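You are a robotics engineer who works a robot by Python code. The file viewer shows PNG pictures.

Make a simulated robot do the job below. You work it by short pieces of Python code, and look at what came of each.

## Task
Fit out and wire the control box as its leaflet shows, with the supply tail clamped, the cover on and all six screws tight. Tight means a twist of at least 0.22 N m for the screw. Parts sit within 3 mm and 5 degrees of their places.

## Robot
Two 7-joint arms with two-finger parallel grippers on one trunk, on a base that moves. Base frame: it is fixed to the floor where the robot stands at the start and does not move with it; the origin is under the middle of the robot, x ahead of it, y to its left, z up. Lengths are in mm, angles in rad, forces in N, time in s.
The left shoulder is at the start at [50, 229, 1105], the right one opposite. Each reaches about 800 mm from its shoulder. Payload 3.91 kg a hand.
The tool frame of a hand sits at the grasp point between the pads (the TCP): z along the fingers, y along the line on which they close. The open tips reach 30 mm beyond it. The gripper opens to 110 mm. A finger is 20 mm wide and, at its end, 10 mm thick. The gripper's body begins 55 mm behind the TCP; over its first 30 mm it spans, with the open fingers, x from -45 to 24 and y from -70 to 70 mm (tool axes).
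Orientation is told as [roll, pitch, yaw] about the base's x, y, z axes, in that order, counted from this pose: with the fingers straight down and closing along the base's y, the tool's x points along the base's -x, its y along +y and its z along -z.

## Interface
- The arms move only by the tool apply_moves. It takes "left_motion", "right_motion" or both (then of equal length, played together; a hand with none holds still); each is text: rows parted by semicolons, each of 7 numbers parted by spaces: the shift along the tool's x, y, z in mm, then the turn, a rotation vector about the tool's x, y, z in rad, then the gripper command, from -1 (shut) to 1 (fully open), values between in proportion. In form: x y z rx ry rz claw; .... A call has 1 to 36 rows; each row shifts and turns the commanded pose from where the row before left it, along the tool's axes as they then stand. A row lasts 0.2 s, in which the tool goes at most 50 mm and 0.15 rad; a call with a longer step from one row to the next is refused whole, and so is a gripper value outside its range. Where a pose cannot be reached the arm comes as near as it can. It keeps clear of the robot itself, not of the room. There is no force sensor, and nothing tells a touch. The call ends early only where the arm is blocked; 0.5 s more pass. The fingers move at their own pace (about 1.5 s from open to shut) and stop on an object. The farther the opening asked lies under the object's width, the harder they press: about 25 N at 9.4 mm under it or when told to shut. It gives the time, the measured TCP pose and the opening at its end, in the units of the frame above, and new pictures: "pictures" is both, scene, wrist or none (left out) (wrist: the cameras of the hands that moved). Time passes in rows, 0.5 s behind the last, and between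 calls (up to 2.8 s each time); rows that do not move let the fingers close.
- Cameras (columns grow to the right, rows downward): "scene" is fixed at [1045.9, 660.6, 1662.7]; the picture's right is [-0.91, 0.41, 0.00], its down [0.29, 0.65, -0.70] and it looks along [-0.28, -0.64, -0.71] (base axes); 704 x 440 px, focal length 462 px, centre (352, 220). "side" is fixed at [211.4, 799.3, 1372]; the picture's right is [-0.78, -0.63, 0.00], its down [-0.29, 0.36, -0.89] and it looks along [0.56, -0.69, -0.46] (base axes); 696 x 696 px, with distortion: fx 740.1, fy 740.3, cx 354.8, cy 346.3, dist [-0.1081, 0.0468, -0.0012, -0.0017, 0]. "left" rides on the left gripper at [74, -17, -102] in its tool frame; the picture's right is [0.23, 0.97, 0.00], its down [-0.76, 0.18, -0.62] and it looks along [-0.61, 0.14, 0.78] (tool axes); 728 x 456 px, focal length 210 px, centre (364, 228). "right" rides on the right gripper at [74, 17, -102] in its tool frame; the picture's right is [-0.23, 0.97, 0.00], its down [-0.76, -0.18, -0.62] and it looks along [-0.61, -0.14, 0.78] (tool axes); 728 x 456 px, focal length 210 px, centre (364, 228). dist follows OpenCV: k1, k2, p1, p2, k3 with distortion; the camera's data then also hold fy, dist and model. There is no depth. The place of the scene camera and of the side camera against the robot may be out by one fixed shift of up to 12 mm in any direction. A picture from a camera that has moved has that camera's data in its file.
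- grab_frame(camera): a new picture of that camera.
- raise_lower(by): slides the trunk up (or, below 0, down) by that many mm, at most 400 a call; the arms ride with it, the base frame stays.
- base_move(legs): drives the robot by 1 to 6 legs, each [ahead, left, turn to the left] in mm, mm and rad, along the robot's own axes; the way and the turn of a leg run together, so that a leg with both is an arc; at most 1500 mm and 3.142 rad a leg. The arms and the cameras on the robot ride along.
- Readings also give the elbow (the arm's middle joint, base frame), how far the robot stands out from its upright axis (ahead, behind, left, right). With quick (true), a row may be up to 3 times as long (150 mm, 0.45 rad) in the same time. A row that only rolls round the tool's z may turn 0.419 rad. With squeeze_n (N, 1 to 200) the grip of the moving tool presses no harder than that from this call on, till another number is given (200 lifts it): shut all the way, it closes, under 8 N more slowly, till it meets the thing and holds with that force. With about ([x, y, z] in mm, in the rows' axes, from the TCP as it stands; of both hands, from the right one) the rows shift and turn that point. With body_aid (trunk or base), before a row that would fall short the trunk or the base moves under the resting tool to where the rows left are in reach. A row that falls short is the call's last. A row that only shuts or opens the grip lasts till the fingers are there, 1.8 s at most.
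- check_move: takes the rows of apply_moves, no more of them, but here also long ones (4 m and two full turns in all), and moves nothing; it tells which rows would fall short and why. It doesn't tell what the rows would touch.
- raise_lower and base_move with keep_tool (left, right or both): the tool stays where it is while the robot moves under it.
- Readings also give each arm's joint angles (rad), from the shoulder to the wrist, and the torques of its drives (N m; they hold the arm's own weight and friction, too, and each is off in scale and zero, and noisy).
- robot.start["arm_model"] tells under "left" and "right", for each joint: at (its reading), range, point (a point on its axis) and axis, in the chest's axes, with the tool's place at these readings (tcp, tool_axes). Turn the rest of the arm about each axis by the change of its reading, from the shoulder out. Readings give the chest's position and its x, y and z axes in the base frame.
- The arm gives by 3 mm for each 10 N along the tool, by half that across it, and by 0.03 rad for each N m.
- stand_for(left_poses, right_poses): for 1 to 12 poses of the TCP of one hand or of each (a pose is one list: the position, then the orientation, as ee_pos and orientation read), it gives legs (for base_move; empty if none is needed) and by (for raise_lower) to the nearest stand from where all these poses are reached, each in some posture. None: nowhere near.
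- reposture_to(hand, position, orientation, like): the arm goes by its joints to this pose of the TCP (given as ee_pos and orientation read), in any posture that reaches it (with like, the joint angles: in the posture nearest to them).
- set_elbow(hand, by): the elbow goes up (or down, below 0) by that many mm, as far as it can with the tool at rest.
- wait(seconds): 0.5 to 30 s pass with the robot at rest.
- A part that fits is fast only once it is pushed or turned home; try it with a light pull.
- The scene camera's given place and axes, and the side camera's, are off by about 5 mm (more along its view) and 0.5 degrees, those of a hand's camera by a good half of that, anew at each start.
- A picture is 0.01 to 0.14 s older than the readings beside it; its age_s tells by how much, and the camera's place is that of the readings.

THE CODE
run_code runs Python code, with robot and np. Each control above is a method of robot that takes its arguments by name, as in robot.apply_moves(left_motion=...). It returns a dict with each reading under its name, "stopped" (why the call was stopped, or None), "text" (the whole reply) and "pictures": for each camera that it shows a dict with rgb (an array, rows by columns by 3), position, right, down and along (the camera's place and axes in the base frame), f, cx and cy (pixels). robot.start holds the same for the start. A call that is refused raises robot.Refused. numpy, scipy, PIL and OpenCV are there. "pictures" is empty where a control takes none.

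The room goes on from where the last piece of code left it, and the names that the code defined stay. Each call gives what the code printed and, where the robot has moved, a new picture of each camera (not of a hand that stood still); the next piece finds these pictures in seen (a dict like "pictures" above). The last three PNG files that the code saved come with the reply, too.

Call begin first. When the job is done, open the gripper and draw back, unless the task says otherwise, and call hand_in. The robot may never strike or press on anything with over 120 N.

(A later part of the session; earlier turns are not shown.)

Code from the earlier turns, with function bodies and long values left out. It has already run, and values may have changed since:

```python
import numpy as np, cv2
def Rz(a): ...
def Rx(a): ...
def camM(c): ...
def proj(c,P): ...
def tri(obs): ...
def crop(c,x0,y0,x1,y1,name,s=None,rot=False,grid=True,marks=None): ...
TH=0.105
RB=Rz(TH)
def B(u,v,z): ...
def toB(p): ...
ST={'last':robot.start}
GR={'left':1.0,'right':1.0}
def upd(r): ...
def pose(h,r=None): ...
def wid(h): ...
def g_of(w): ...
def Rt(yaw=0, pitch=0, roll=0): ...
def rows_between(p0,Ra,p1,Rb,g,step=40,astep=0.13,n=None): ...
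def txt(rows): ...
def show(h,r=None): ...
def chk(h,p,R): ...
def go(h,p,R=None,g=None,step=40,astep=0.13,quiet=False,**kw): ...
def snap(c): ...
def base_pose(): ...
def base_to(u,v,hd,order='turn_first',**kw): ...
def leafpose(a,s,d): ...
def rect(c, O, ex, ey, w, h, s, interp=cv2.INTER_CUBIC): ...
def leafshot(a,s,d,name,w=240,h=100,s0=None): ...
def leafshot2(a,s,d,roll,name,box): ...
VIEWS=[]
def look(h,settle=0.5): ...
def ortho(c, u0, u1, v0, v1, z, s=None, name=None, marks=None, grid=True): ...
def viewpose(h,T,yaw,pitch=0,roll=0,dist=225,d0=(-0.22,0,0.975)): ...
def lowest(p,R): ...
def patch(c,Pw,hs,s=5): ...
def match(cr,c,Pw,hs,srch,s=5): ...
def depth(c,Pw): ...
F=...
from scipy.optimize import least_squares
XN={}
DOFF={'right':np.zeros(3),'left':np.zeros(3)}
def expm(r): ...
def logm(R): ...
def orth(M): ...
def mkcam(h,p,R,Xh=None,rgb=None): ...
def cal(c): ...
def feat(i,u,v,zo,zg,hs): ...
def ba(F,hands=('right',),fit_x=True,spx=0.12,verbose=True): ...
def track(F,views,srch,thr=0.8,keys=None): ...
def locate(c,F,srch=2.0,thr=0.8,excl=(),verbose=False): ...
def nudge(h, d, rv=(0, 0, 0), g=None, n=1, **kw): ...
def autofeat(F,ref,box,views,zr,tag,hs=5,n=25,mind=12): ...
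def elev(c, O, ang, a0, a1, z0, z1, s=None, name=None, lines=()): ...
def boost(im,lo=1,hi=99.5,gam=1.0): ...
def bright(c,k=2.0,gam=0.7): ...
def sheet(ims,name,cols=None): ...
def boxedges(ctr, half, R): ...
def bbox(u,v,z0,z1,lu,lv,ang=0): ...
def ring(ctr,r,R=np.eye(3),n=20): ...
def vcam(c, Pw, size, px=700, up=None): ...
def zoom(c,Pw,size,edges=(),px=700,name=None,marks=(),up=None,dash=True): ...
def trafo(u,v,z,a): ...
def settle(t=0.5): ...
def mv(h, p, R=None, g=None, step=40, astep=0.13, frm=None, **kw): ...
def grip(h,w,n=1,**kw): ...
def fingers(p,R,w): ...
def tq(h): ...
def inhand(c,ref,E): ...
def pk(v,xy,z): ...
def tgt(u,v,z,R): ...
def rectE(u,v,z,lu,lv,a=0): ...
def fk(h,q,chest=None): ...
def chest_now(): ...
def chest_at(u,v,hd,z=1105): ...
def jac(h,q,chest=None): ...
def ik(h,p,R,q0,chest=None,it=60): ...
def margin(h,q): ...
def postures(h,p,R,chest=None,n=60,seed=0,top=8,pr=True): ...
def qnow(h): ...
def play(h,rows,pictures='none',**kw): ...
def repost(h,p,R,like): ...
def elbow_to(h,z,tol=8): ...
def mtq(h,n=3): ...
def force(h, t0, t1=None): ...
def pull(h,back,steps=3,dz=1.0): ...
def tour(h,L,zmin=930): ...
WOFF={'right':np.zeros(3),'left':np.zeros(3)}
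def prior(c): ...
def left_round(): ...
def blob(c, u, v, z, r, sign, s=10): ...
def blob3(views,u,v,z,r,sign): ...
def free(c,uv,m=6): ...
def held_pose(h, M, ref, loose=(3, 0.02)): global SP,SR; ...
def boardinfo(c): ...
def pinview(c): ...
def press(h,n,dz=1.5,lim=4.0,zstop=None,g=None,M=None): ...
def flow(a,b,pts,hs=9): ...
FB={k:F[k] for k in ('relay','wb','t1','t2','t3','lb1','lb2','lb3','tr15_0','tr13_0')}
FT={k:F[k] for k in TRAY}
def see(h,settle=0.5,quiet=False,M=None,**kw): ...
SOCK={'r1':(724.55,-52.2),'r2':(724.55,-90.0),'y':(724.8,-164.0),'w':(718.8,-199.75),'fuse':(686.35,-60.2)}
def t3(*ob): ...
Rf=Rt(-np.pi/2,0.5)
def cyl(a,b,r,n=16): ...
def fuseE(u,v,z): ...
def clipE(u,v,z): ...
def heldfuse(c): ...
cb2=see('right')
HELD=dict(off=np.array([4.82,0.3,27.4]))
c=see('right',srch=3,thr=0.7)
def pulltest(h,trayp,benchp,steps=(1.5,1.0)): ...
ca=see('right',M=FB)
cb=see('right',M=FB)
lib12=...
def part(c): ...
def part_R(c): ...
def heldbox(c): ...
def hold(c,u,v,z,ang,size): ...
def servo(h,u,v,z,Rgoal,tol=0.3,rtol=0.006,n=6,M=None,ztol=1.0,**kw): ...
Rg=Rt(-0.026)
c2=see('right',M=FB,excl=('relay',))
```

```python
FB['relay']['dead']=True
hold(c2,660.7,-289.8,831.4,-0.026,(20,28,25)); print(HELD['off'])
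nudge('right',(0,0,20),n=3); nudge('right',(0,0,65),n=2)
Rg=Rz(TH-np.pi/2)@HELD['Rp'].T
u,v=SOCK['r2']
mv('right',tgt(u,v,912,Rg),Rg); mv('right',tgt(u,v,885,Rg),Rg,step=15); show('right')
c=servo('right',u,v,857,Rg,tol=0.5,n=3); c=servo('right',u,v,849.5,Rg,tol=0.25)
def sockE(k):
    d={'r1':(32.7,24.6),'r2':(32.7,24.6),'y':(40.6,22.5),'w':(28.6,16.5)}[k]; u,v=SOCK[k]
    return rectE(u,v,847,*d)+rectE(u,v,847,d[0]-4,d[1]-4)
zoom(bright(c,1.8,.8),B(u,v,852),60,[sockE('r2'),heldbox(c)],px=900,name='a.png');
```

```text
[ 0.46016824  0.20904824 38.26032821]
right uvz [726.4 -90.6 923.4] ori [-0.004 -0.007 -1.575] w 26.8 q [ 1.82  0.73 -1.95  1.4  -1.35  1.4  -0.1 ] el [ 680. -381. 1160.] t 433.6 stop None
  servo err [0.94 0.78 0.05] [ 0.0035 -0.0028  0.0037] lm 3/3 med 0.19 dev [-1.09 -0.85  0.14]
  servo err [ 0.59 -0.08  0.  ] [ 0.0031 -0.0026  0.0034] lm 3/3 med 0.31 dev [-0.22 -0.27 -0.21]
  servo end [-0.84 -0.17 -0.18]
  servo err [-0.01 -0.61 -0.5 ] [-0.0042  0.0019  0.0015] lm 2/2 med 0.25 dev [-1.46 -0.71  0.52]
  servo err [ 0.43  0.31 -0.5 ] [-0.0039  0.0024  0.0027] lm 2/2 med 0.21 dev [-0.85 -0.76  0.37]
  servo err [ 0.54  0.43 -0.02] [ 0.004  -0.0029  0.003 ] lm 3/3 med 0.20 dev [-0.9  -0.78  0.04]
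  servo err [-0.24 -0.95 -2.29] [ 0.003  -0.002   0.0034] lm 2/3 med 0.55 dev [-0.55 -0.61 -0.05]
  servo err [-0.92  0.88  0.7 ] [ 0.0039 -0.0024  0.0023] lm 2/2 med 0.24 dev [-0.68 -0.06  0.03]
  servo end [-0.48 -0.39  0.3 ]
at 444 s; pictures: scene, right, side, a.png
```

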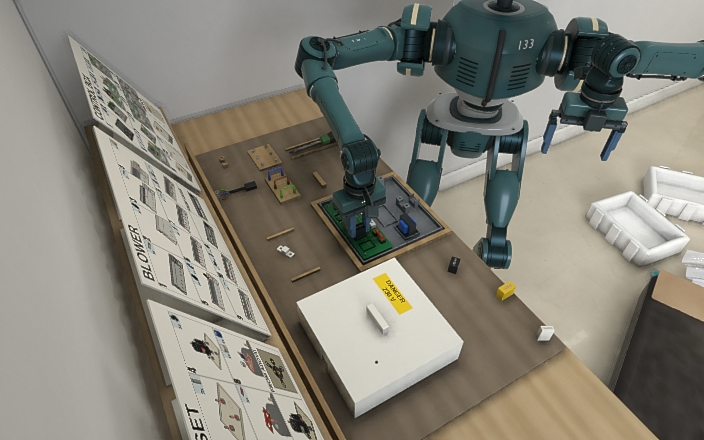

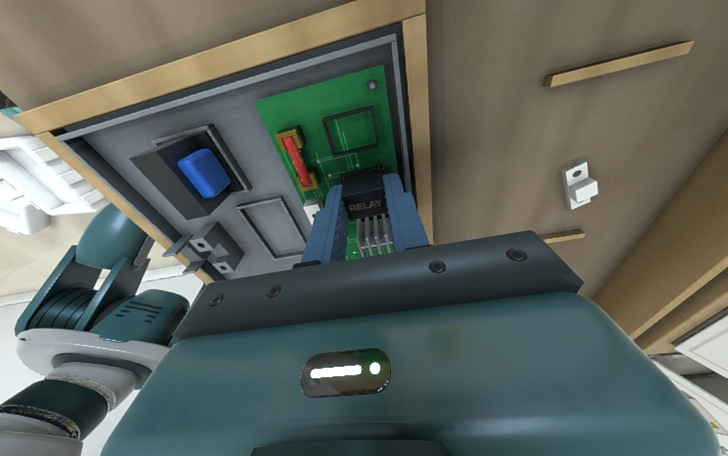

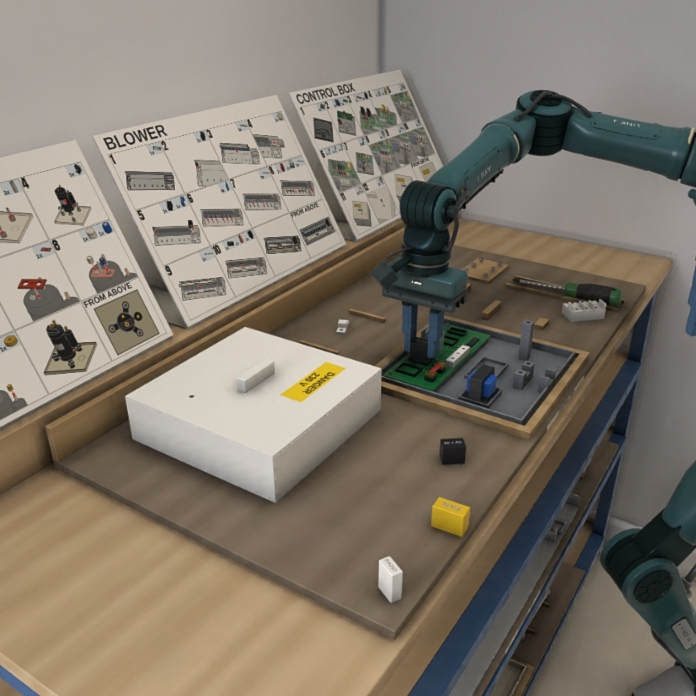

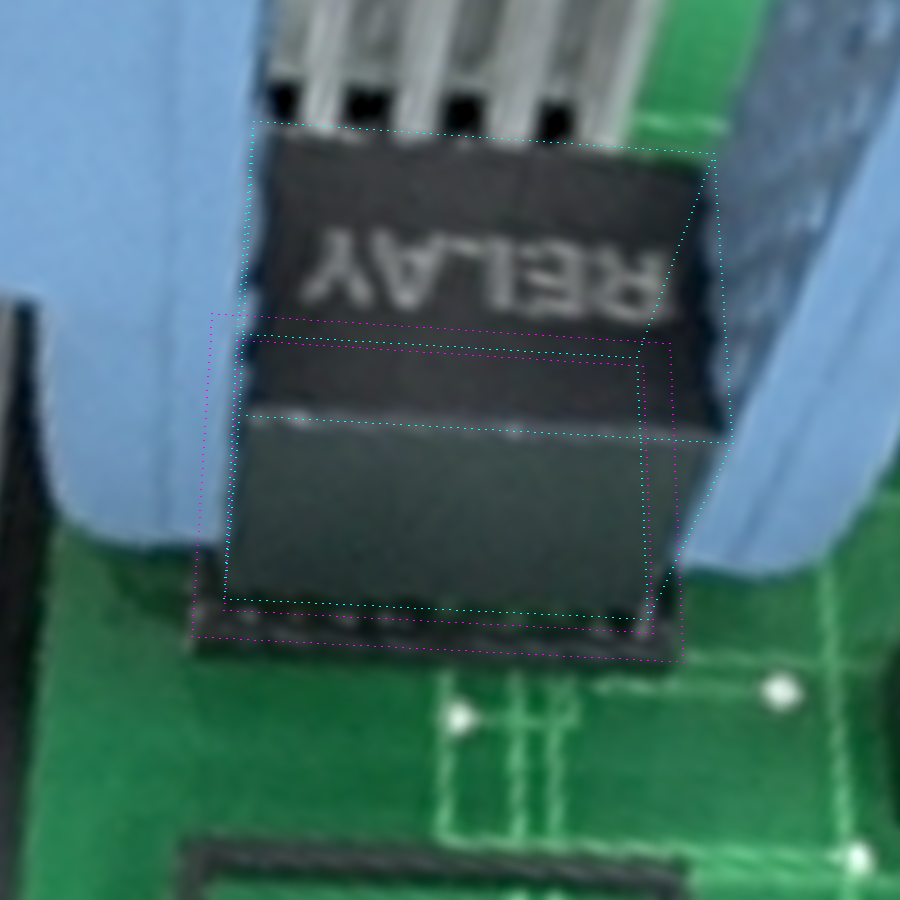

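```python
def prior(c):
    h=c['hand']; tn,Mn=XN[h]; R2=orth(camM(c)).T@Mn.T
    R=c['R']@expm(logm(c['R'].T@R2)/2)
    p2=c['position']-DOFF[h]-R@tn
    return (c['tcp']+p2)/2+c.get('woff',WOFF0[h]),R
WOFF0={k:v.copy() for k,v in WOFF.items()}
WOFF['right']=B(-0.45,-0.75,-0.3)
_look=look
def look(h,settle=0.5):
    c=_look(h,settle); c['woff']=WOFF[h].copy(); return c
for k,(u,v,z,hs) in {'s1':(739.7,-41,847,3.5),'s2':(709.3,-41,847,3.5),'s3':(739.7,-63.3,847,3.5),'cl1':(692.5,-41,856,3),'cl2':(681,-41,856,3),'pin':(742.2,-30,846,4),'bc':(671,-22,843.1,3.5),'d11':(708.3,-64.8,843.1,2.5)}.items():
    FT['f_'+k]=F['f_'+k]=feat(127,u,v,z,z,hs)
new=[k for k in FT if k.startswith('f_')]
for i in (127,128,129,143):
    for k,uv in VIEWS[i].get('lm',{}).items(): FT[k]['obs'][i]=uv
track(FT,[127,128,129,143,97,99,101],1.5,thr=0.8,keys=new)
for k in new:
    f=FT[k]
    if len(f['obs'])>=2: f['P'],e=tri([(cal(i),uv) for i,uv in f['obs'].items()]); print(k,toB(f['P']).round(1),np.round(e,2))
def wiggle(h,d,amps=(1.6,1.0,0.6,0.3),dz=0.0):
    _,R=pose(h); pts=[np.array(d,float)]
    dirs=[np.array([1,0,dz]),np.array([0,1,-dz])]
    for a in amps:
        for s in(1,-1):
            for q in dirs: pts.append(np.array(d)+s*a*q)
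    pts.append(np.array(d,float)); pts=[np.zeros(3)]+pts
    return play(h,[list(R.T@RB@(b-a))+[0,0,0,GR[h]] for a,b in zip(pts[:-1],pts[1:])])
nudge('right',(0,0,3)); wiggle('right',(0,0,0)); c=see('right'); p0=part(c)
for d in [(0.5,0,0),(0.5,0,0),(-0.5,0.4,0),(-0.5,-0.4,0),(0,-0.5,0),(0,0.5,0)]:
    wiggle('right',d); c=see('right',quiet=True); print(d,(part(c)-p0).round(2),c['info']); p0=part(c)
print(p0)
```

```text
f_s1 [740.4 -41.4 844.4] [0.13 0.13]
f_s2 [709.2 -41.3 844.8] [0.17 0.28 0.13]
f_cl1 [692.6 -41.3 855.6] [0.25 0.27 0.19 0.22 0.13 0.27 0.15]
f_cl2 [680.9 -41.  855.6] [0.09 0.06 0.24 0.23 0.1  0.09 0.15]
f_bc [670.8 -21.8 841.1] [0.29 0.37 0.3 ]
f_d11 [708.6 -64.9 843.2] [0.33 0.03 0.03 0.05 0.17 0.09]
view 166 tcp [724.03 -91.04 888.43] ori [ 0.0001  0.0007 -1.5643] w 26.8 lm 5/6 med 0.28 dev [-0.42 -0.01  0.51]
(0.5, 0, 0) [0.96 0.26 0.54] lm 7/7 med 0.18 dev [-1.65  0.51  0.15]
(0.5, 0, 0) [-0.36  0.63  0.03] lm 6/6 med 0.42 dev [-0.98  0.42  0.08]
(-0.5, 0.4, 0) [0.21 0.04 1.43] lm 6/6 med 0.28 dev [-0.78  0.11  0.16]
(-0.5, -0.4, 0) [-0.67 -0.17 -0.17] lm 6/7 med 0.37 dev [-0.8  -0.03  0.24]
(0, -0.5, 0) [ 0.31 -1.53 -0.49] lm 6/7 med 0.17 dev [-0.16  0.33 -0.43]
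(0, 0.5, 0) [-0.99  1.36 -0.69] lm 8/8 med 0.14 dev [0.36 1.01 0.28]
[723.70150432 -89.95249958 850.81554909]
at 474 s; pictures: scene, side
```

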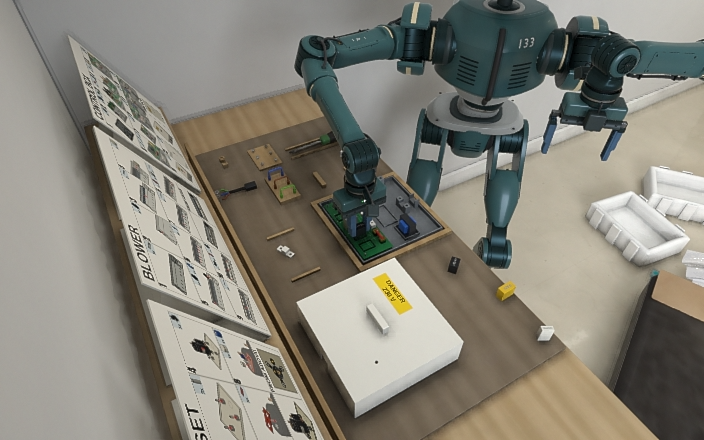

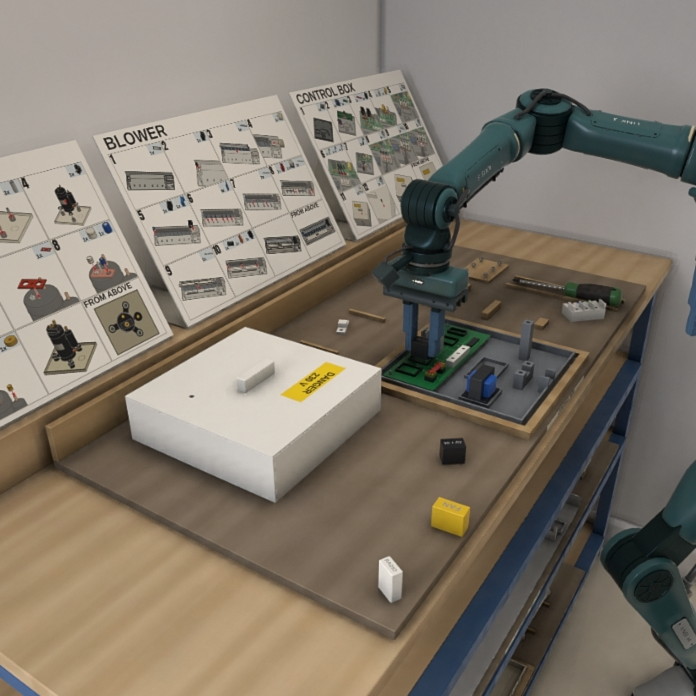

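```python
def subflow(a,b,pts,hs=8,m=6):
    out=[]; A0=cv2.cvtColor(a['rgb'],cv2.COLOR_RGB2GRAY); B0=cv2.cvtColor(b['rgb'],cv2.COLOR_RGB2GRAY)
    p,st,er=cv2.calcOpticalFlowPyrLK(A0,B0,np.float32(pts)-0.5,None,winSize=(2*hs+1,2*hs+1),maxLevel=1,criteria=(3,50,0.001))
    return p+0.5-np.float32(pts)
def relmove(a,b,PW):
    # true shift of the held point between two nearly equal views, from tray points PW
    ca=cal(a); uv=proj(ca,PW); fl=subflow(a,b,uv); p0,R0_=ca['tcp'],ca['R']; rv0=logm(prior(b)[1]@prior(a)[1].T)
    def res(x): return np.r_[((proj(mkcam(a['hand'],p0+x[:3],expm(x[3:])@R0_),PW)-uv-fl)/0.05).ravel(),(x[3:]-rv0)/0.0016]
    s=least_squares(res,np.zeros(6),loss='soft_l1'); x=s.x
    return toB(x[:3]+(expm(x[3:])-np.eye(3))@R0_@HELD['off']),np.median(np.abs(s.fun[:-3]))*0.05
PW=np.array([B(*p) for p in [(739.7,-41,846),(709.3,-41,846),(692.5,-41,856),(681,-41,856),(742.2,-30,846),(671,-22,843),(708.3,-64.8,843),(681,-79,856),(650.7,-91.5,841),(616,-91.6,841),(634,-28,841),(757,-12,847)]])
for j in range(167,173): print(j,*relmove(VIEWS[j-1],VIEWS[j],PW))
a=VIEWS[-1]
for d in [(0.3,0,0)]*6+[(0,-0.3,0)]*5:
    nudge('right',d); b=look('right'); print(d,relmove(a,b,PW)[0].round(2),qnow('right'),np.round(ST['last']['chest position'],1)); 
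```

```text
167 [0.74937378 0.29155042 0.38726723] 0.04176689120913579
168 [-0.44338605  0.60970783 -0.2168191 ] 0.03784862325591121
169 [ 0.21208946 -0.16249275  0.80468342] 0.13565799626731945
170 [-0.61855738 -0.06135027 -0.05248415] 0.04925911453207732
171 [ 0.45897719 -1.49655424 -0.37114438] 0.0607041589238122
172 [-1.02510638  1.37669829 -0.52588357] 0.05909680925938687
(0.3, 0, 0) [ 0.83 -0.47 -0.01] [ 1.773  0.728 -1.991  1.407 -1.37   1.319 -0.098] [ 204.3 -303.2 1109.6]
(0.3, 0, 0) [ 0.91 -0.49  0.03] [ 1.773  0.728 -1.991  1.407 -1.37   1.319 -0.098] [ 204.3 -303.2 1109.6]
(0.3, 0, 0) [ 0.87 -0.46  0.04] [ 1.773  0.728 -1.991  1.407 -1.37   1.319 -0.098] [ 204.3 -303.2 1109.6]
(0.3, 0, 0) [1.28 0.49 1.12] [ 1.773  0.726 -1.991  1.401 -1.368  1.321 -0.099] [ 204.3 -303.2 1109.6]
(0.3, 0, 0) [1.7  0.33 0.49] [ 1.773  0.726 -1.991  1.401 -1.368  1.319 -0.101] [ 204.3 -303.2 1109.6]
(0.3, 0, 0) [ 2.47 -0.1   0.54] [ 1.773  0.726 -1.99   1.4   -1.368  1.321 -0.103] [ 204.3 -303.2 1109.6]
(0, -0.3, 0) [ 2.12 -1.07  0.36] [ 1.773  0.73  -1.991  1.405 -1.37   1.319 -0.101] [ 204.3 -303.2 1109.6]
(0, -0.3, 0) [ 1.98 -0.98  0.29] [ 1.773  0.73  -1.991  1.405 -1.37   1.319 -0.101] [ 204.3 -303.2 1109.6]
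(0, -0.3, 0) [ 1.97 -0.98  0.4 ] [ 1.773  0.73  -1.991  1.405 -1.37   1.319 -0.101] [ 204.3 -303.2 1109.6]
(0, -0.3, 0) [ 2.15 -1.04  0.26] [ 1.773  0.73  -1.991  1.405 -1.37   1.319 -0.101] [ 204.3 -303.2 1109.6]
(0, -0.3, 0) [ 2.03 -1.02  0.28] [ 1.773  0.73  -1.991  1.405 -1.37   1.319 -0.101] [ 204.3 -303.2 1109.6]
at 484 s; pictures: scene, side
```

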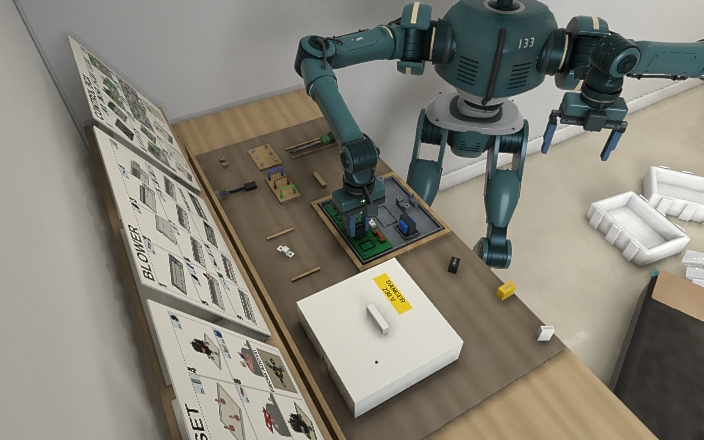

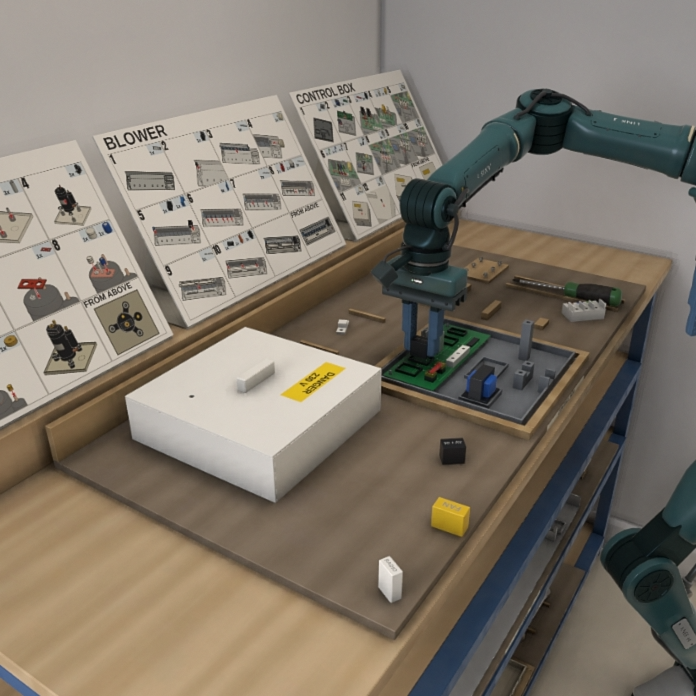

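```python
SP=0.55; SR=0.0013
def servo(h,u,v,z,Rgoal,tol=0.4,rtol=0.008,n=6,M=None,ztol=1.2,gain=0.75,verbose=True,**kw):
    c=see(h,quiet=True,M=M,**kw)
    for i in range(n):
        e=np.array([u,v,z])-part(c); er=toB(logm(Rgoal@c['R'].T))
        if np.hypot(*e[:2])<tol and abs(e[2])<ztol and np.abs(er).max()<rtol: break
        er=np.where(np.abs(er)>0.005,er,0)*0.7; R1=expm(RB@er)@c['R']
        e=np.where(np.abs(e)<1.5,e*gain,e)
        if abs(e[2])<0.6: e[2]=0
        d=B(*e)+c['R']@HELD['off']-R1@HELD['off']
        play(h,rows_between(np.zeros(3),c['R'],d,R1,GR[h],step=10)); c=see(h,quiet=True,M=M,**kw)
    if verbose: print('  servo it',i,'err',(np.array([u,v,z])-part(c)).round(2),toB(logm(Rgoal@c['R'].T)).round(4),c.get('info'))
    return c
c=servo('right',u,v,848.7,Rg) if False else None
u,v=SOCK['r2']
c=servo('right',u,v,848.7,Rg)
c=press('right',12,dz=1.2,lim=4.0)
zoom(bright(c,1.8,.8),B(u,v,852),60,[sockE('r2'),heldbox(c)],px=900,name='a.png');
```

```text
servo it 5 err [-0.34  0.43 -0.1 ] [-0.0032  0.0016  0.0034] lm 5/6 med 0.29 dev [-0.02  0.59 -0.07]
cmd -1.2 lag 0.2 part [724.86 -90.37 847.73] ori [-0.    -0.001 -1.574] F [ 0.3 -0.1 -0.1] w 26.8
cmd -2.4 lag 0.0 part [724.71 -90.43 846.32] ori [-0.    -0.001 -1.574] F [-0.1  0.2  0. ] w 26.8
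cmd -3.6 lag 0.6 part [724.44 -90.19 845.66] ori [-0.     0.001 -1.572] F [ 0.4  3.2 -0.7] w 26.8
cmd -4.8 lag 0.8 part [724.32 -90.2  844.65] ori [-0.    -0.001 -1.574] F [-0.3 -0.   0.8] w 26.8
cmd -6.0 lag 0.8 part [724.45 -90.12 843.51] ori [-0.    -0.001 -1.574] F [ 0.3  0.9 -0.5] w 26.8
cmd -7.2 lag 0.9 part [724.04 -90.23 842.44] ori [ 0.     0.002 -1.573] F [0.8 3.7 0.5] w 26.8
cmd -8.4 lag 2.2 part [724.36 -89.88 842.5 ] ori [-0.    -0.001 -1.575] F [1.7 3.  3.3] w 26.8
cmd -9.6 lag 3.4 part [724.39 -89.87 842.54] ori [-0.    -0.001 -1.575] F [1.  1.9 4.9] w 26.8
cmd -10.8 lag 4.6 part [724.38 -89.88 842.5 ] ori [-0.    -0.001 -1.575] F [1.6 2.  7. ] w 26.8
at 500 s; pictures: scene, right, side, a.png
```

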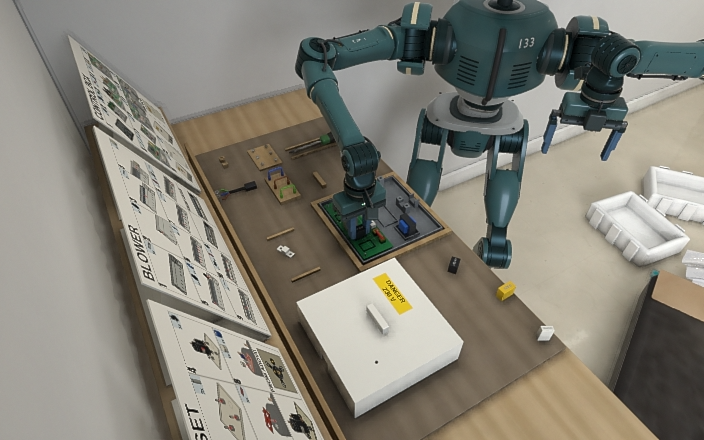

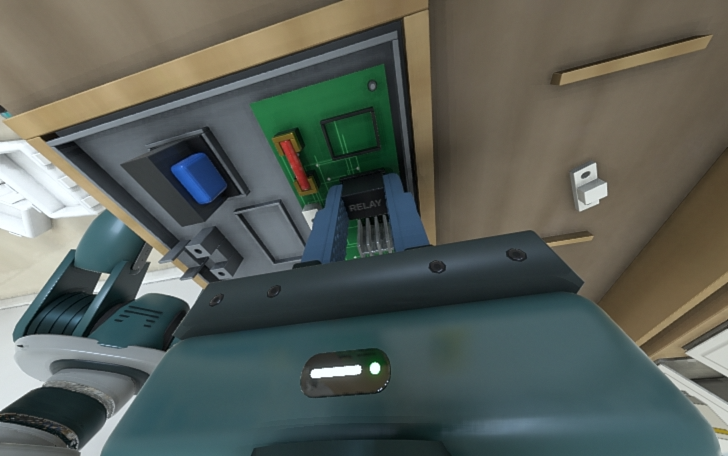

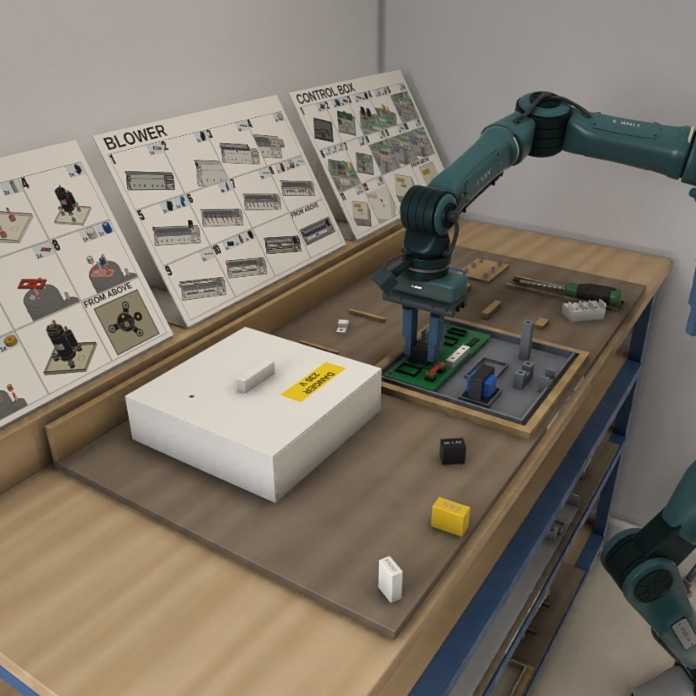

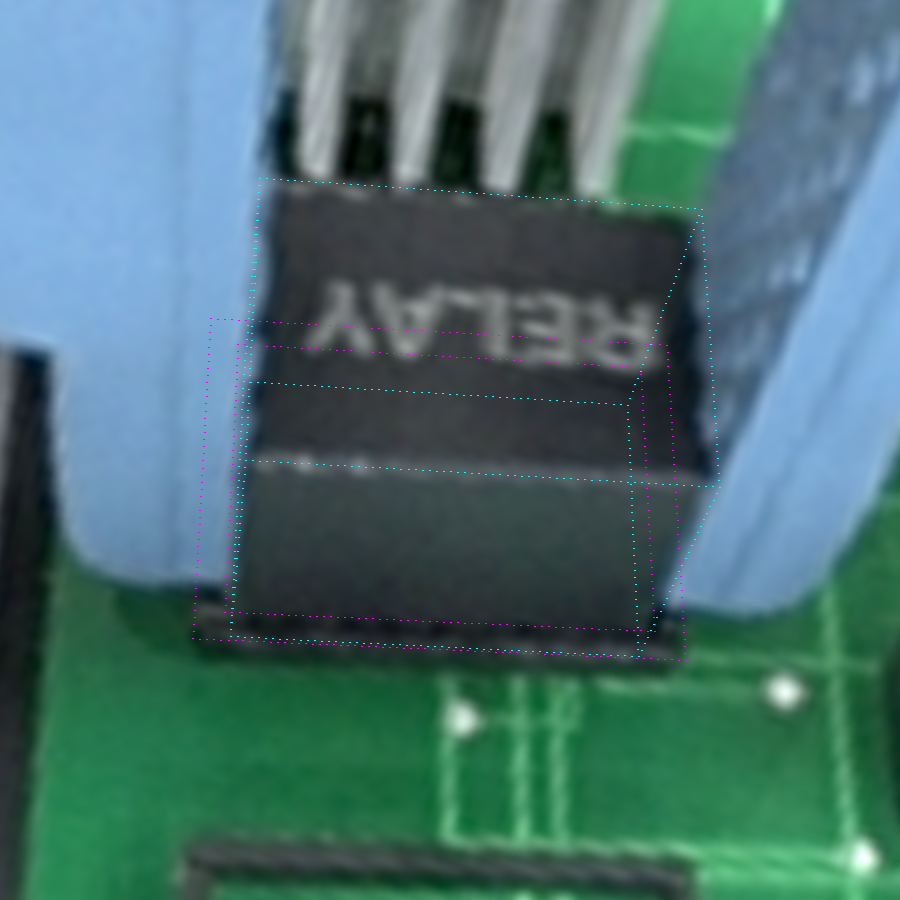

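```python
def pulltest(h,trayp,benchp,steps=(1.5,1.0,0.8)):
    a=look(h); t0=mtq(h,2); tot=0; cc=cal(a)
    ok=lambda L:[q for q in proj(cc,[B(*p) for p in L]) if free(cc,q,9)]
    tp,bp=ok(trayp),ok(benchp)
    for s in steps:
        nudge(h,(0,0,s)); tot+=s; b=look(h)
        ft=np.linalg.norm(subflow(a,b,tp),axis=1) if tp else []; fb=np.linalg.norm(subflow(a,b,bp),axis=1) if bp else []
        print('  pull',round(tot,1),'tray px',np.round(ft,2),'bench px',np.round(fb,2),'Fz',force(h,t0,mtq(h,2))[2].round(1),'w',b['w'])
        if len(ft) and np.median(ft)>1.0: print('  PART CAME UP'); break
        if len(fb) and np.median(fb)>0.8: break
    nudge(h,(0,0,-tot-1.5),n=2); settle(); nudge(h,(0,0,1.2))
    return len(ft)>0 and np.median(ft)<0.6
TP=[(692.5,-41,856),(681,-79,856),(671,-22,843),(671,-221,843),(680.6,-122,852.8),(684,-197,844),(577.8,-107,859),(603,-192,895.5),(742,-182,843),(591,-28,841),(616,-152,841)]
BP=[(773,3,843),(773,-248,843),(521,3,843),(521,-248,843),(713,-292,843),(620,-318,836),(830,-308,845),(794,-308,845),(896,-115,836),(860,-45,836),(860,-198,836)]
nudge('right',(0,0,-1.6)); settle(); nudge('right',(0,0,5.6),n=3)
print(pulltest('right',TP,BP))
```

```text
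pull 1.5 tray px [1.13 1.42 3.69 2.16 3.27] bench px [4.22 1.25] Fz -0.4 w 26.8
  PART CAME UP
False
at 508 s; pictures: scene, side
```

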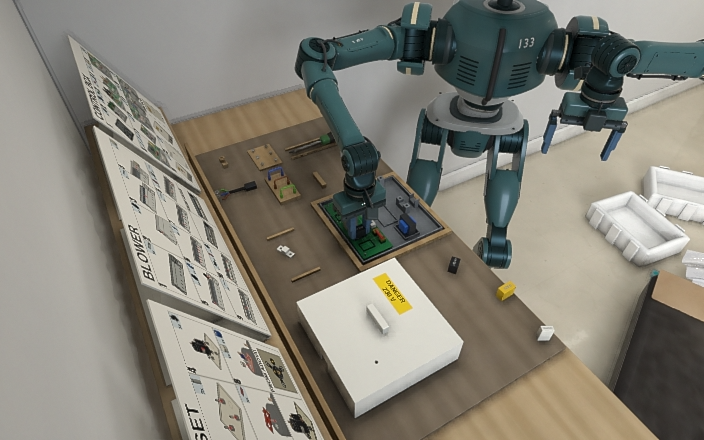

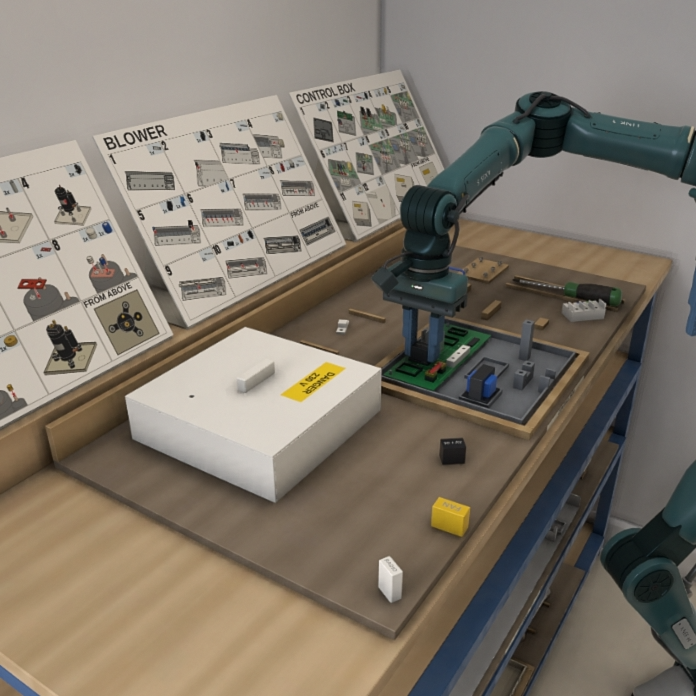

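```python
c=see('right'); print(part(c))
c=press('right',9,dz=1.5,lim=11.0)
zoom(bright(c,1.8,.8),B(u,v,852),60,[sockE('r2'),heldbox(c)],px=900,name='a.png');
```

```text
view 203 tcp [724.08 -90.07 880.74] ori [-0.0007 -0.001  -1.5745] w 26.8 lm 4/5 med 0.37 dev [-0.46  1.02  0.65]
[724.264631   -89.64930956 842.47956153]
cmd -1.5 lag 1.6 part [724.42 -89.58 842.49] ori [-0.001 -0.001 -1.573] F [0.7 0.7 1.8] w 26.8
cmd -3.0 lag 3.0 part [724.35 -89.55 842.42] ori [ 0.    -0.001 -1.573] F [ 0.6 -0.5  5.4] w 26.8
cmd -4.5 lag 4.2 part [724.26 -89.47 842.12] ori [ 0.001 -0.    -1.574] F [ 0.2 -1.2  7.3] w 26.8
cmd -6.0 lag 5.4 part [724.05 -89.48 841.8 ] ori [ 0.003 -0.    -1.575] F [ 1.4 -2.8 10.9] w 26.8
cmd -7.5 lag 6.9 part [723.98 -89.49 841.78] ori [ 0.002  0.    -1.574] F [ 0.5 -1.2 11.8] w 26.8
cmd -9.0 lag 8.2 part [723.98 -89.46 841.67] ori [ 0.002  0.001 -1.575] F [ 0.1 -3.7 16.1] w 26.8
cmd -10.5 lag 9.9 part [724.05 -89.42 841.79] ori [ 0.003  0.001 -1.575] F [-0.7 -5.6 20.3] w 26.8
cmd -12.0 lag 11.7 part [724.31 -89.3  842.14] ori [ 0.003  0.002 -1.573] F [ 0.  -5.4 22.9] w 26.8
at 517 s; pictures: scene, side, a.png
```

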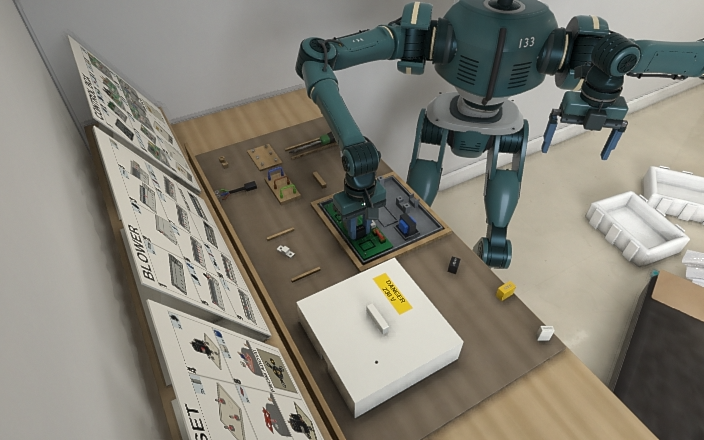

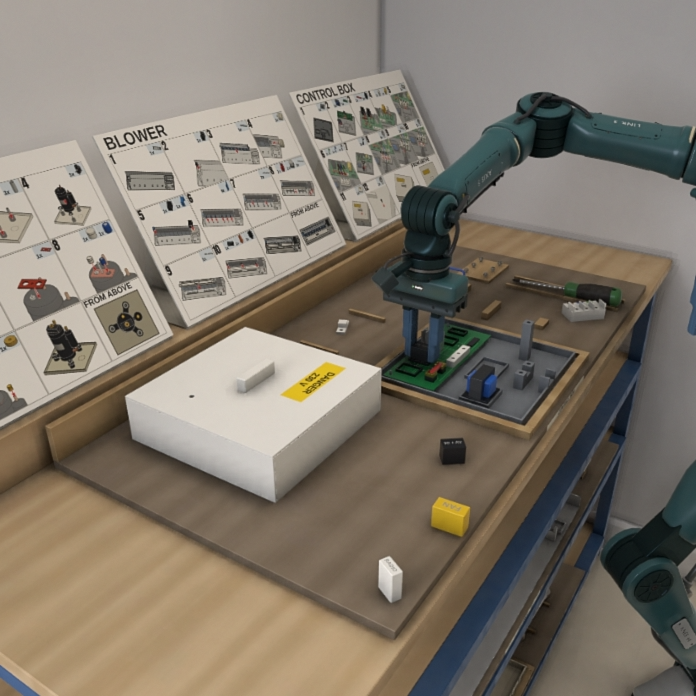

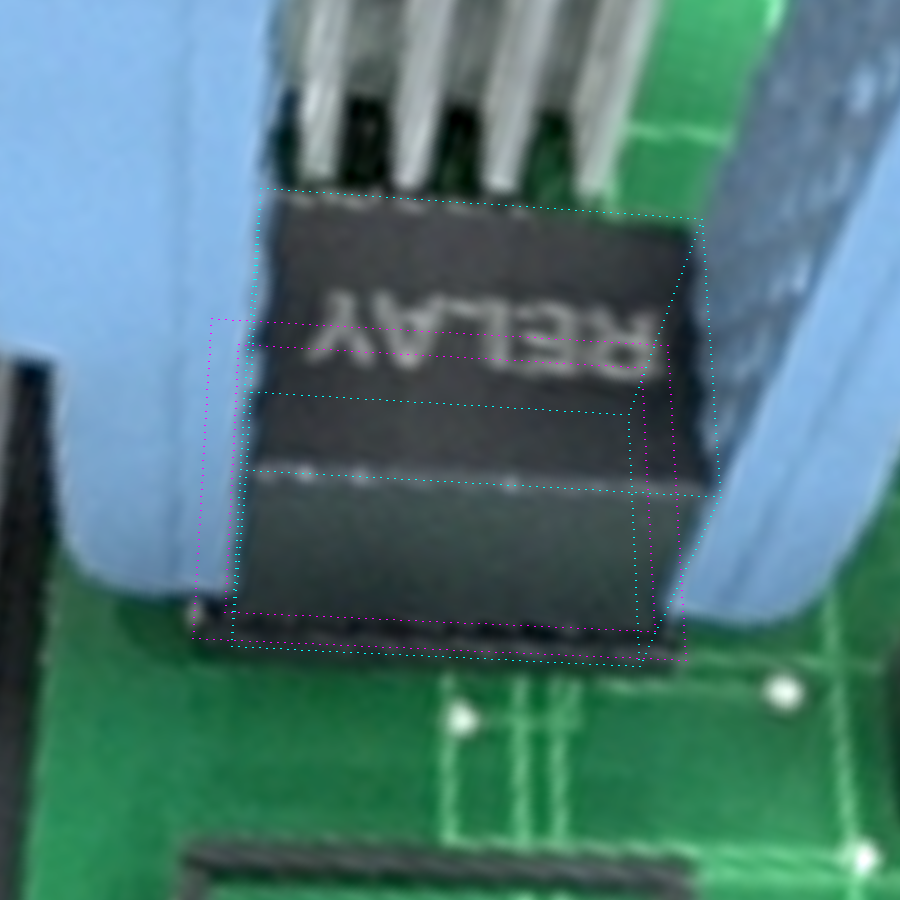

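```python
nudge('right',(0,0,11.2),n=4)
print(pulltest('right',TP,BP))
c=see('right'); print(part(c))
```

```text
pull 1.5 tray px [1.56 1.32 5.61 1.12 1.93] bench px [0.36 8.  ] Fz -2.3 w 26.8
  PART CAME UP
False
view 215 tcp [724.61 -90.43 880.72] ori [-0.0001 -0.     -1.574 ] w 26.8 lm 5/6 med 0.21 dev [-0.82  1.31  0.67]
[724.81239985 -89.96975721 842.46060361]
at 523 s; pictures: scene, side
```

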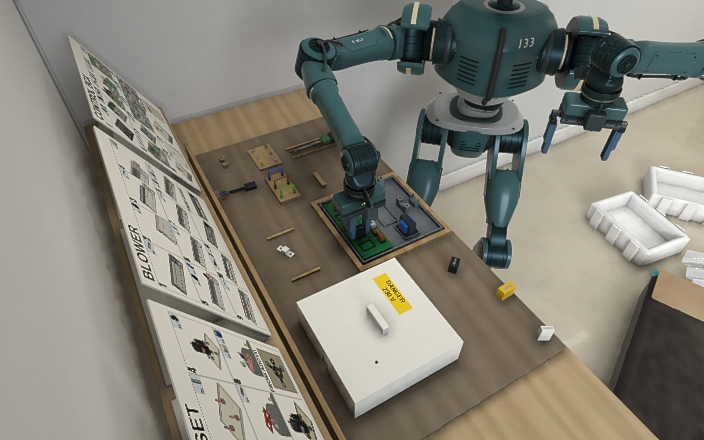

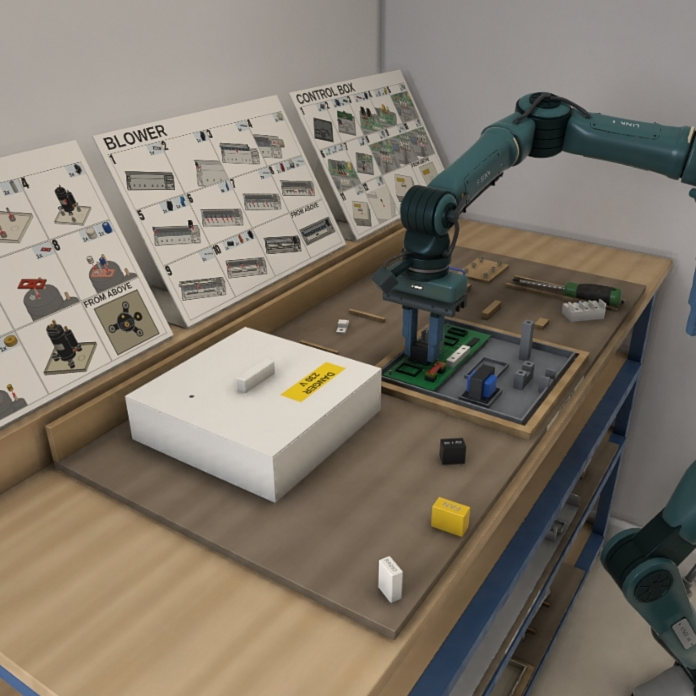

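```python
def subflow(a,b,pts,hs=8,m=5):
    out=[]
    for u,v in pts:
        u=int(round(u)); v=int(round(v))
        if not(hs+m<=u<728-hs-m and hs+m<=v<456-hs-m): out.append((np.nan,np.nan)); continue
        A=cv2.resize(a['rgb'][v-hs:v+hs,u-hs:u+hs].astype(np.float32),None,fx=4,fy=4,interpolation=cv2.INTER_CUBIC)
        Bi=cv2.resize(b['rgb'][v-hs-m:v+hs+m,u-hs-m:u+hs+m].astype(np.float32),None,fx=4,fy=4,interpolation=cv2.INTER_CUBIC)
        res=cv2.matchTemplate(Bi,A,cv2.TM_CCOEFF_NORMED); _,mx,_,(x,y)=cv2.minMaxLoc(res)
        if not(0<x<res.shape[1]-1 and 0<y<res.shape[0]-1): out.append((np.nan,np.nan)); continue
        dx=(res[y,x-1]-res[y,x+1])/(2*(res[y,x-1]-2*res[y,x]+res[y,x+1])-1e-12); dy=(res[y-1,x]-res[y+1,x])/(2*(res[y-1,x]-2*res[y,x]+res[y+1,x])-1e-12)
        out.append(((x+dx)/4-m,(y+dy)/4-m))
    return np.array(out)
pp=[(285,135),(310,188),(255,101),(372,85),(330,150),(160,160),(240,210),(410,20),(583,172),(556,80),(365,205)]
for a,b in((201,202),(213,214),(214,215)):
    print(a,b,VIEWS[a]['rgb'].mean().round(1),VIEWS[b]['rgb'].mean().round(1),toB(VIEWS[a]['tcp']).round(1),toB(VIEWS[b]['tcp']).round(1)); print(subflow(VIEWS[a],VIEWS[b],pp).round(2).tolist())
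sheet([VIEWS[213]['rgb'][:260,100:620],VIEWS[214]['rgb'][:260,100:620]],'a.png')
```

```text
201 202 96.5 100.6 [725.1 -90.1 879.7] [724.7 -89.4 883.2]
[[1.1299999952316284, -0.4399999976158142], [0.6499999761581421, -1.149999976158142], [1.3899999856948853, 0.03999999910593033], [0.009999999776482582, 0.5400000214576721], [0.3100000023841858, -0.8399999737739563], [3.180000066757202, -1.0199999809265137], [1.0499999523162842, -1.2100000381469727], [-0.6800000071525574, 0.7099999785423279], [-2.0299999713897705, -1.0299999713897705], [-2.450000047683716, -0.10000000149011612], [-0.019999999552965164, 0.0]]
213 214 104.8 100.1 [725.2 -89.9 880. ] [725.7 -90.5 880. ]
[[-1.149999976158142, -0.949999988079071], [-1.0099999904632568, -0.7300000190734863], [-1.1200000047683716, -1.0299999713897705], [-1.0800000429153442, -1.1100000143051147], [-0.949999988079071, -1.0299999713897705], [-1.409999966621399, -1.0499999523162842], [-0.7200000286102295, -0.7099999785423279], [-1.0399999618530273, -1.5499999523162842], [-0.15000000596046448, -0.4399999976158142], [-0.27000001072883606, -0.8799999952316284], [-0.009999999776482582, 0.0]]
214 215 100.1 101.4 [725.7 -90.5 880. ] [725.6 -90.3 879.9]
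[[0.03999999910593033, 0.2199999988079071], [0.1899999976158142, 0.3700000047683716], [-0.05999999865889549, 0.2199999988079071], [0.07000000029802322, 0.3199999928474426], [-0.019999999552965164, 0.10000000149011612], [-0.07999999821186066, 0.49000000953674316], [0.03999999910593033, 0.3499999940395355], [-0.17000000178813934, 0.4300000071525574], [-0.23000000417232513, -0.019999999552965164], [-0.27000001072883606, 0.029999999329447746], [0.0, -0.0]]
at 523 s; pictures: a.png
```

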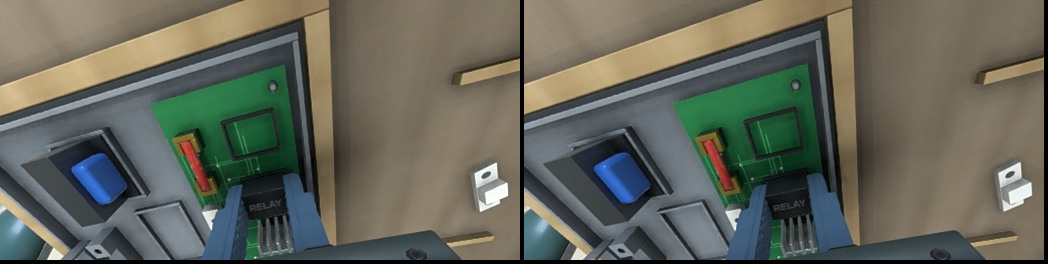

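```python
def pulltest(h,steps=(1.2,1.0,1.0),M=None,PWs=None):
    a=see(h,quiet=True,M=M); t0=mtq(h,2); tot=0; z0=part(a)[2]; up=False
    bp=[q for q in proj(a,[B(*p) for p in BP]) if free(a,q,9)]
    for s in steps:
        nudge(h,(0,0,s)); tot+=s; b=see(h,quiet=True,M=M); dz=part(b)[2]-z0
        fb=np.linalg.norm(subflow(a,b,bp),axis=1) if bp else []
        Fz=force(h,t0,mtq(h,2))[2]
        print('  pull',round(tot,1),'rise vs tray',round(dz,2),'rise read',round(prior(b['raw'])[0][2]-prior(a['raw'])[0][2],2),'bench px',np.round(fb,1),'Fz',Fz.round(1),b.get('info'))
        if dz>1.1: up=True; break
    nudge(h,(0,0,-tot-1.5),n=2); settle(); nudge(h,(0,0,1.2))
    return not up
print(pulltest('right',(1.2,1.0,1.0,0.8)))
```

```text
pull 1.2 rise vs tray 0.35 rise read 0.23 bench px [0.8 3.5] Fz -3.6 lm 5/6 med 0.21 dev [-0.69  0.47  0.73]
  pull 2.2 rise vs tray 1.54 rise read 1.6 bench px [0.7 1.3] Fz -3.4 lm 6/7 med 0.21 dev [-0.76  0.9   0.55]
False
at 530 s; pictures: scene, side
```

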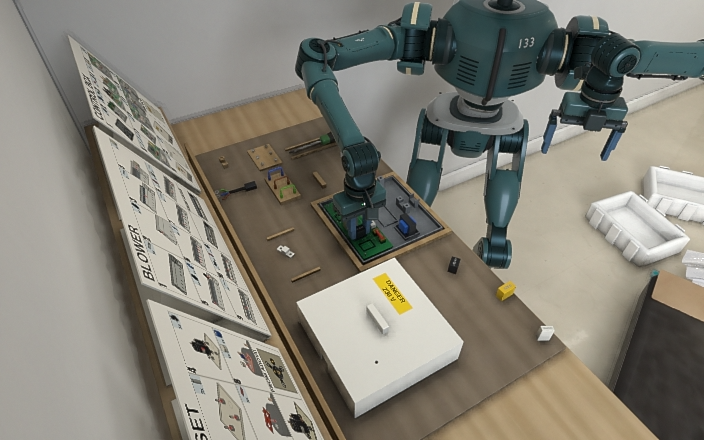

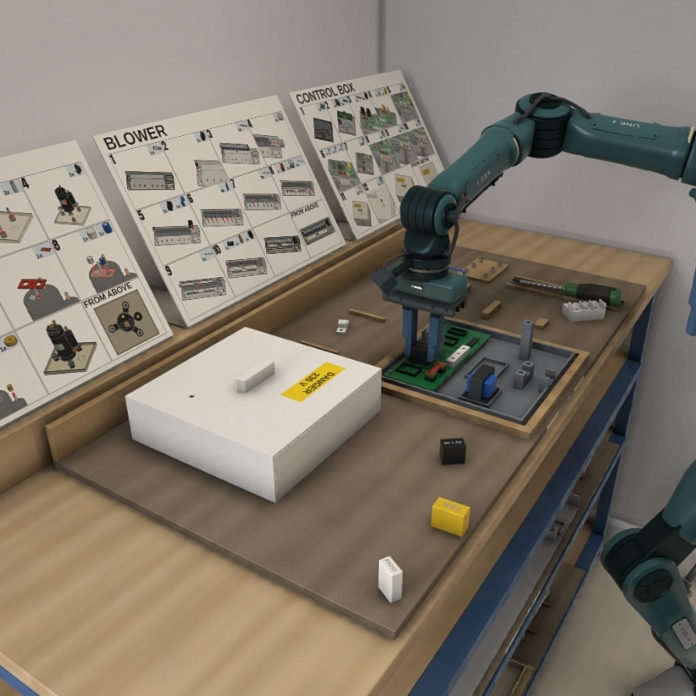

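```python
c=see('right'); print(part(c))
c=press('right',6,dz=3.0,lim=16.0)
settle(2.0)
```

```text
view 219 tcp [724.16 -89.83 880.66] ori [ 0.0008 -0.0004 -1.5745] w 26.8 lm 5/5 med 0.23 dev [-0.54 -0.03  0.16]
[724.40047155 -89.38003238 842.39699234]
cmd -3.0 lag 2.6 part [724.39 -89.43 842.27] ori [ 0.002  0.    -1.574] F [-0.  -1.7  5.4] w 26.8
cmd -6.0 lag 5.7 part [724.59 -89.29 842.36] ori [ 0.002  0.002 -1.573] F [-0.4 -2.8 10.3] w 26.8
cmd -9.0 lag 8.8 part [724.68 -89.22 842.45] ori [ 0.003  0.002 -1.574] F [-0.6 -4.3 15.4] w 26.8
cmd -12.0 lag 11.4 part [724.6  -89.2  842.12] ori [ 0.004  0.002 -1.574] F [-0.6 -4.4 19.9] w 26.5
cmd -15.0 lag 13.5 part [724.68 -88.85 841.19] ori [ 0.007  0.007 -1.574] F [ 0.4 -4.6 23. ] w 26.9
cmd -18.0 lag 16.1 part [724.63 -88.8  840.81] ori [ 0.004  0.007 -1.573] F [ 0.4 -5.1 28.1] w 27.0
at 540 s; pictures: scene, side
```

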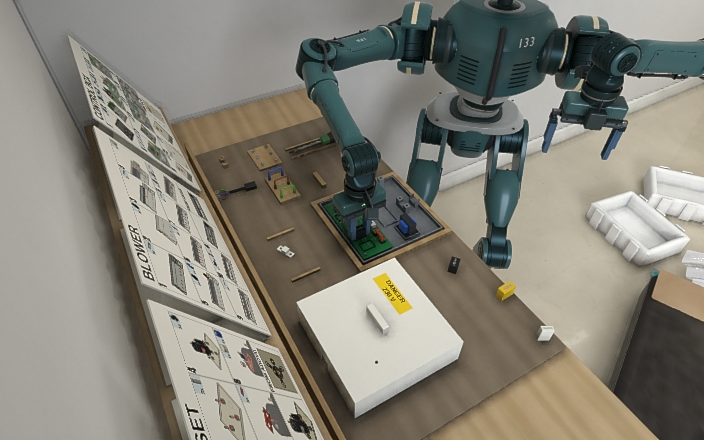

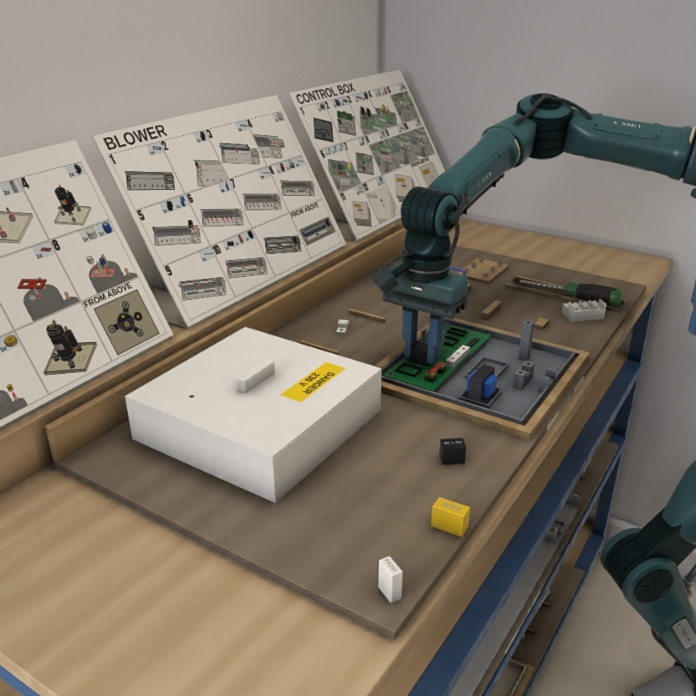

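```python
print('relay text flow',subflow(VIEWS[219],VIEWS[-1],[(365,205)]),'board',subflow(VIEWS[219],VIEWS[-1],[(330,150),(285,135)]))
nudge('right',(0,0,16),n=5); c=see('right'); print(part(c))
grip('right',38); settle(2.0); c=see('right'); a=zoom(bright(c,1.8,.8),B(u,v,852),60,[sockE('r2'),bbox(u,v,843,868,28,20)],px=700)
print('w',grip('right',0)); settle(1.0)
print(pulltest('right',(1.2,1.0,1.0,0.8)))
sheet([a],'a.png')
```

```text
relay text flow [[0.18679428 1.1860418 ]] board [[-0.0660696   2.0243444 ]
 [-0.49449444  1.5218701 ]]
view 227 tcp [724.33 -89.86 879.1 ] ori [ 0.0012  0.0054 -1.5728] w 27.0 lm 3/5 med 0.31 dev [-0.21  0.39  0.16]
[724.58510124 -89.19718473 840.83919571]
view 228 tcp [724.53 -90.63 877.4 ] ori [-0.0029 -0.0033 -1.5742] w 37.7 lm 4/5 med 0.43 dev [0.02 0.42 0.01]
w 32.4
  pull 1.2 rise vs tray 0.01 rise read 0.06 bench px [0.1 0.3] Fz -2.7 lm 5/5 med 0.33 dev [-0.01  0.47 -0.01]
  pull 2.2 rise vs tray 2.24 rise read 2.36 bench px [ 4. nan] Fz -0.2 lm 3/5 med 0.27 dev [-0.54  0.46 -0.08]
False
at 554 s; pictures: scene, side, a.png
```

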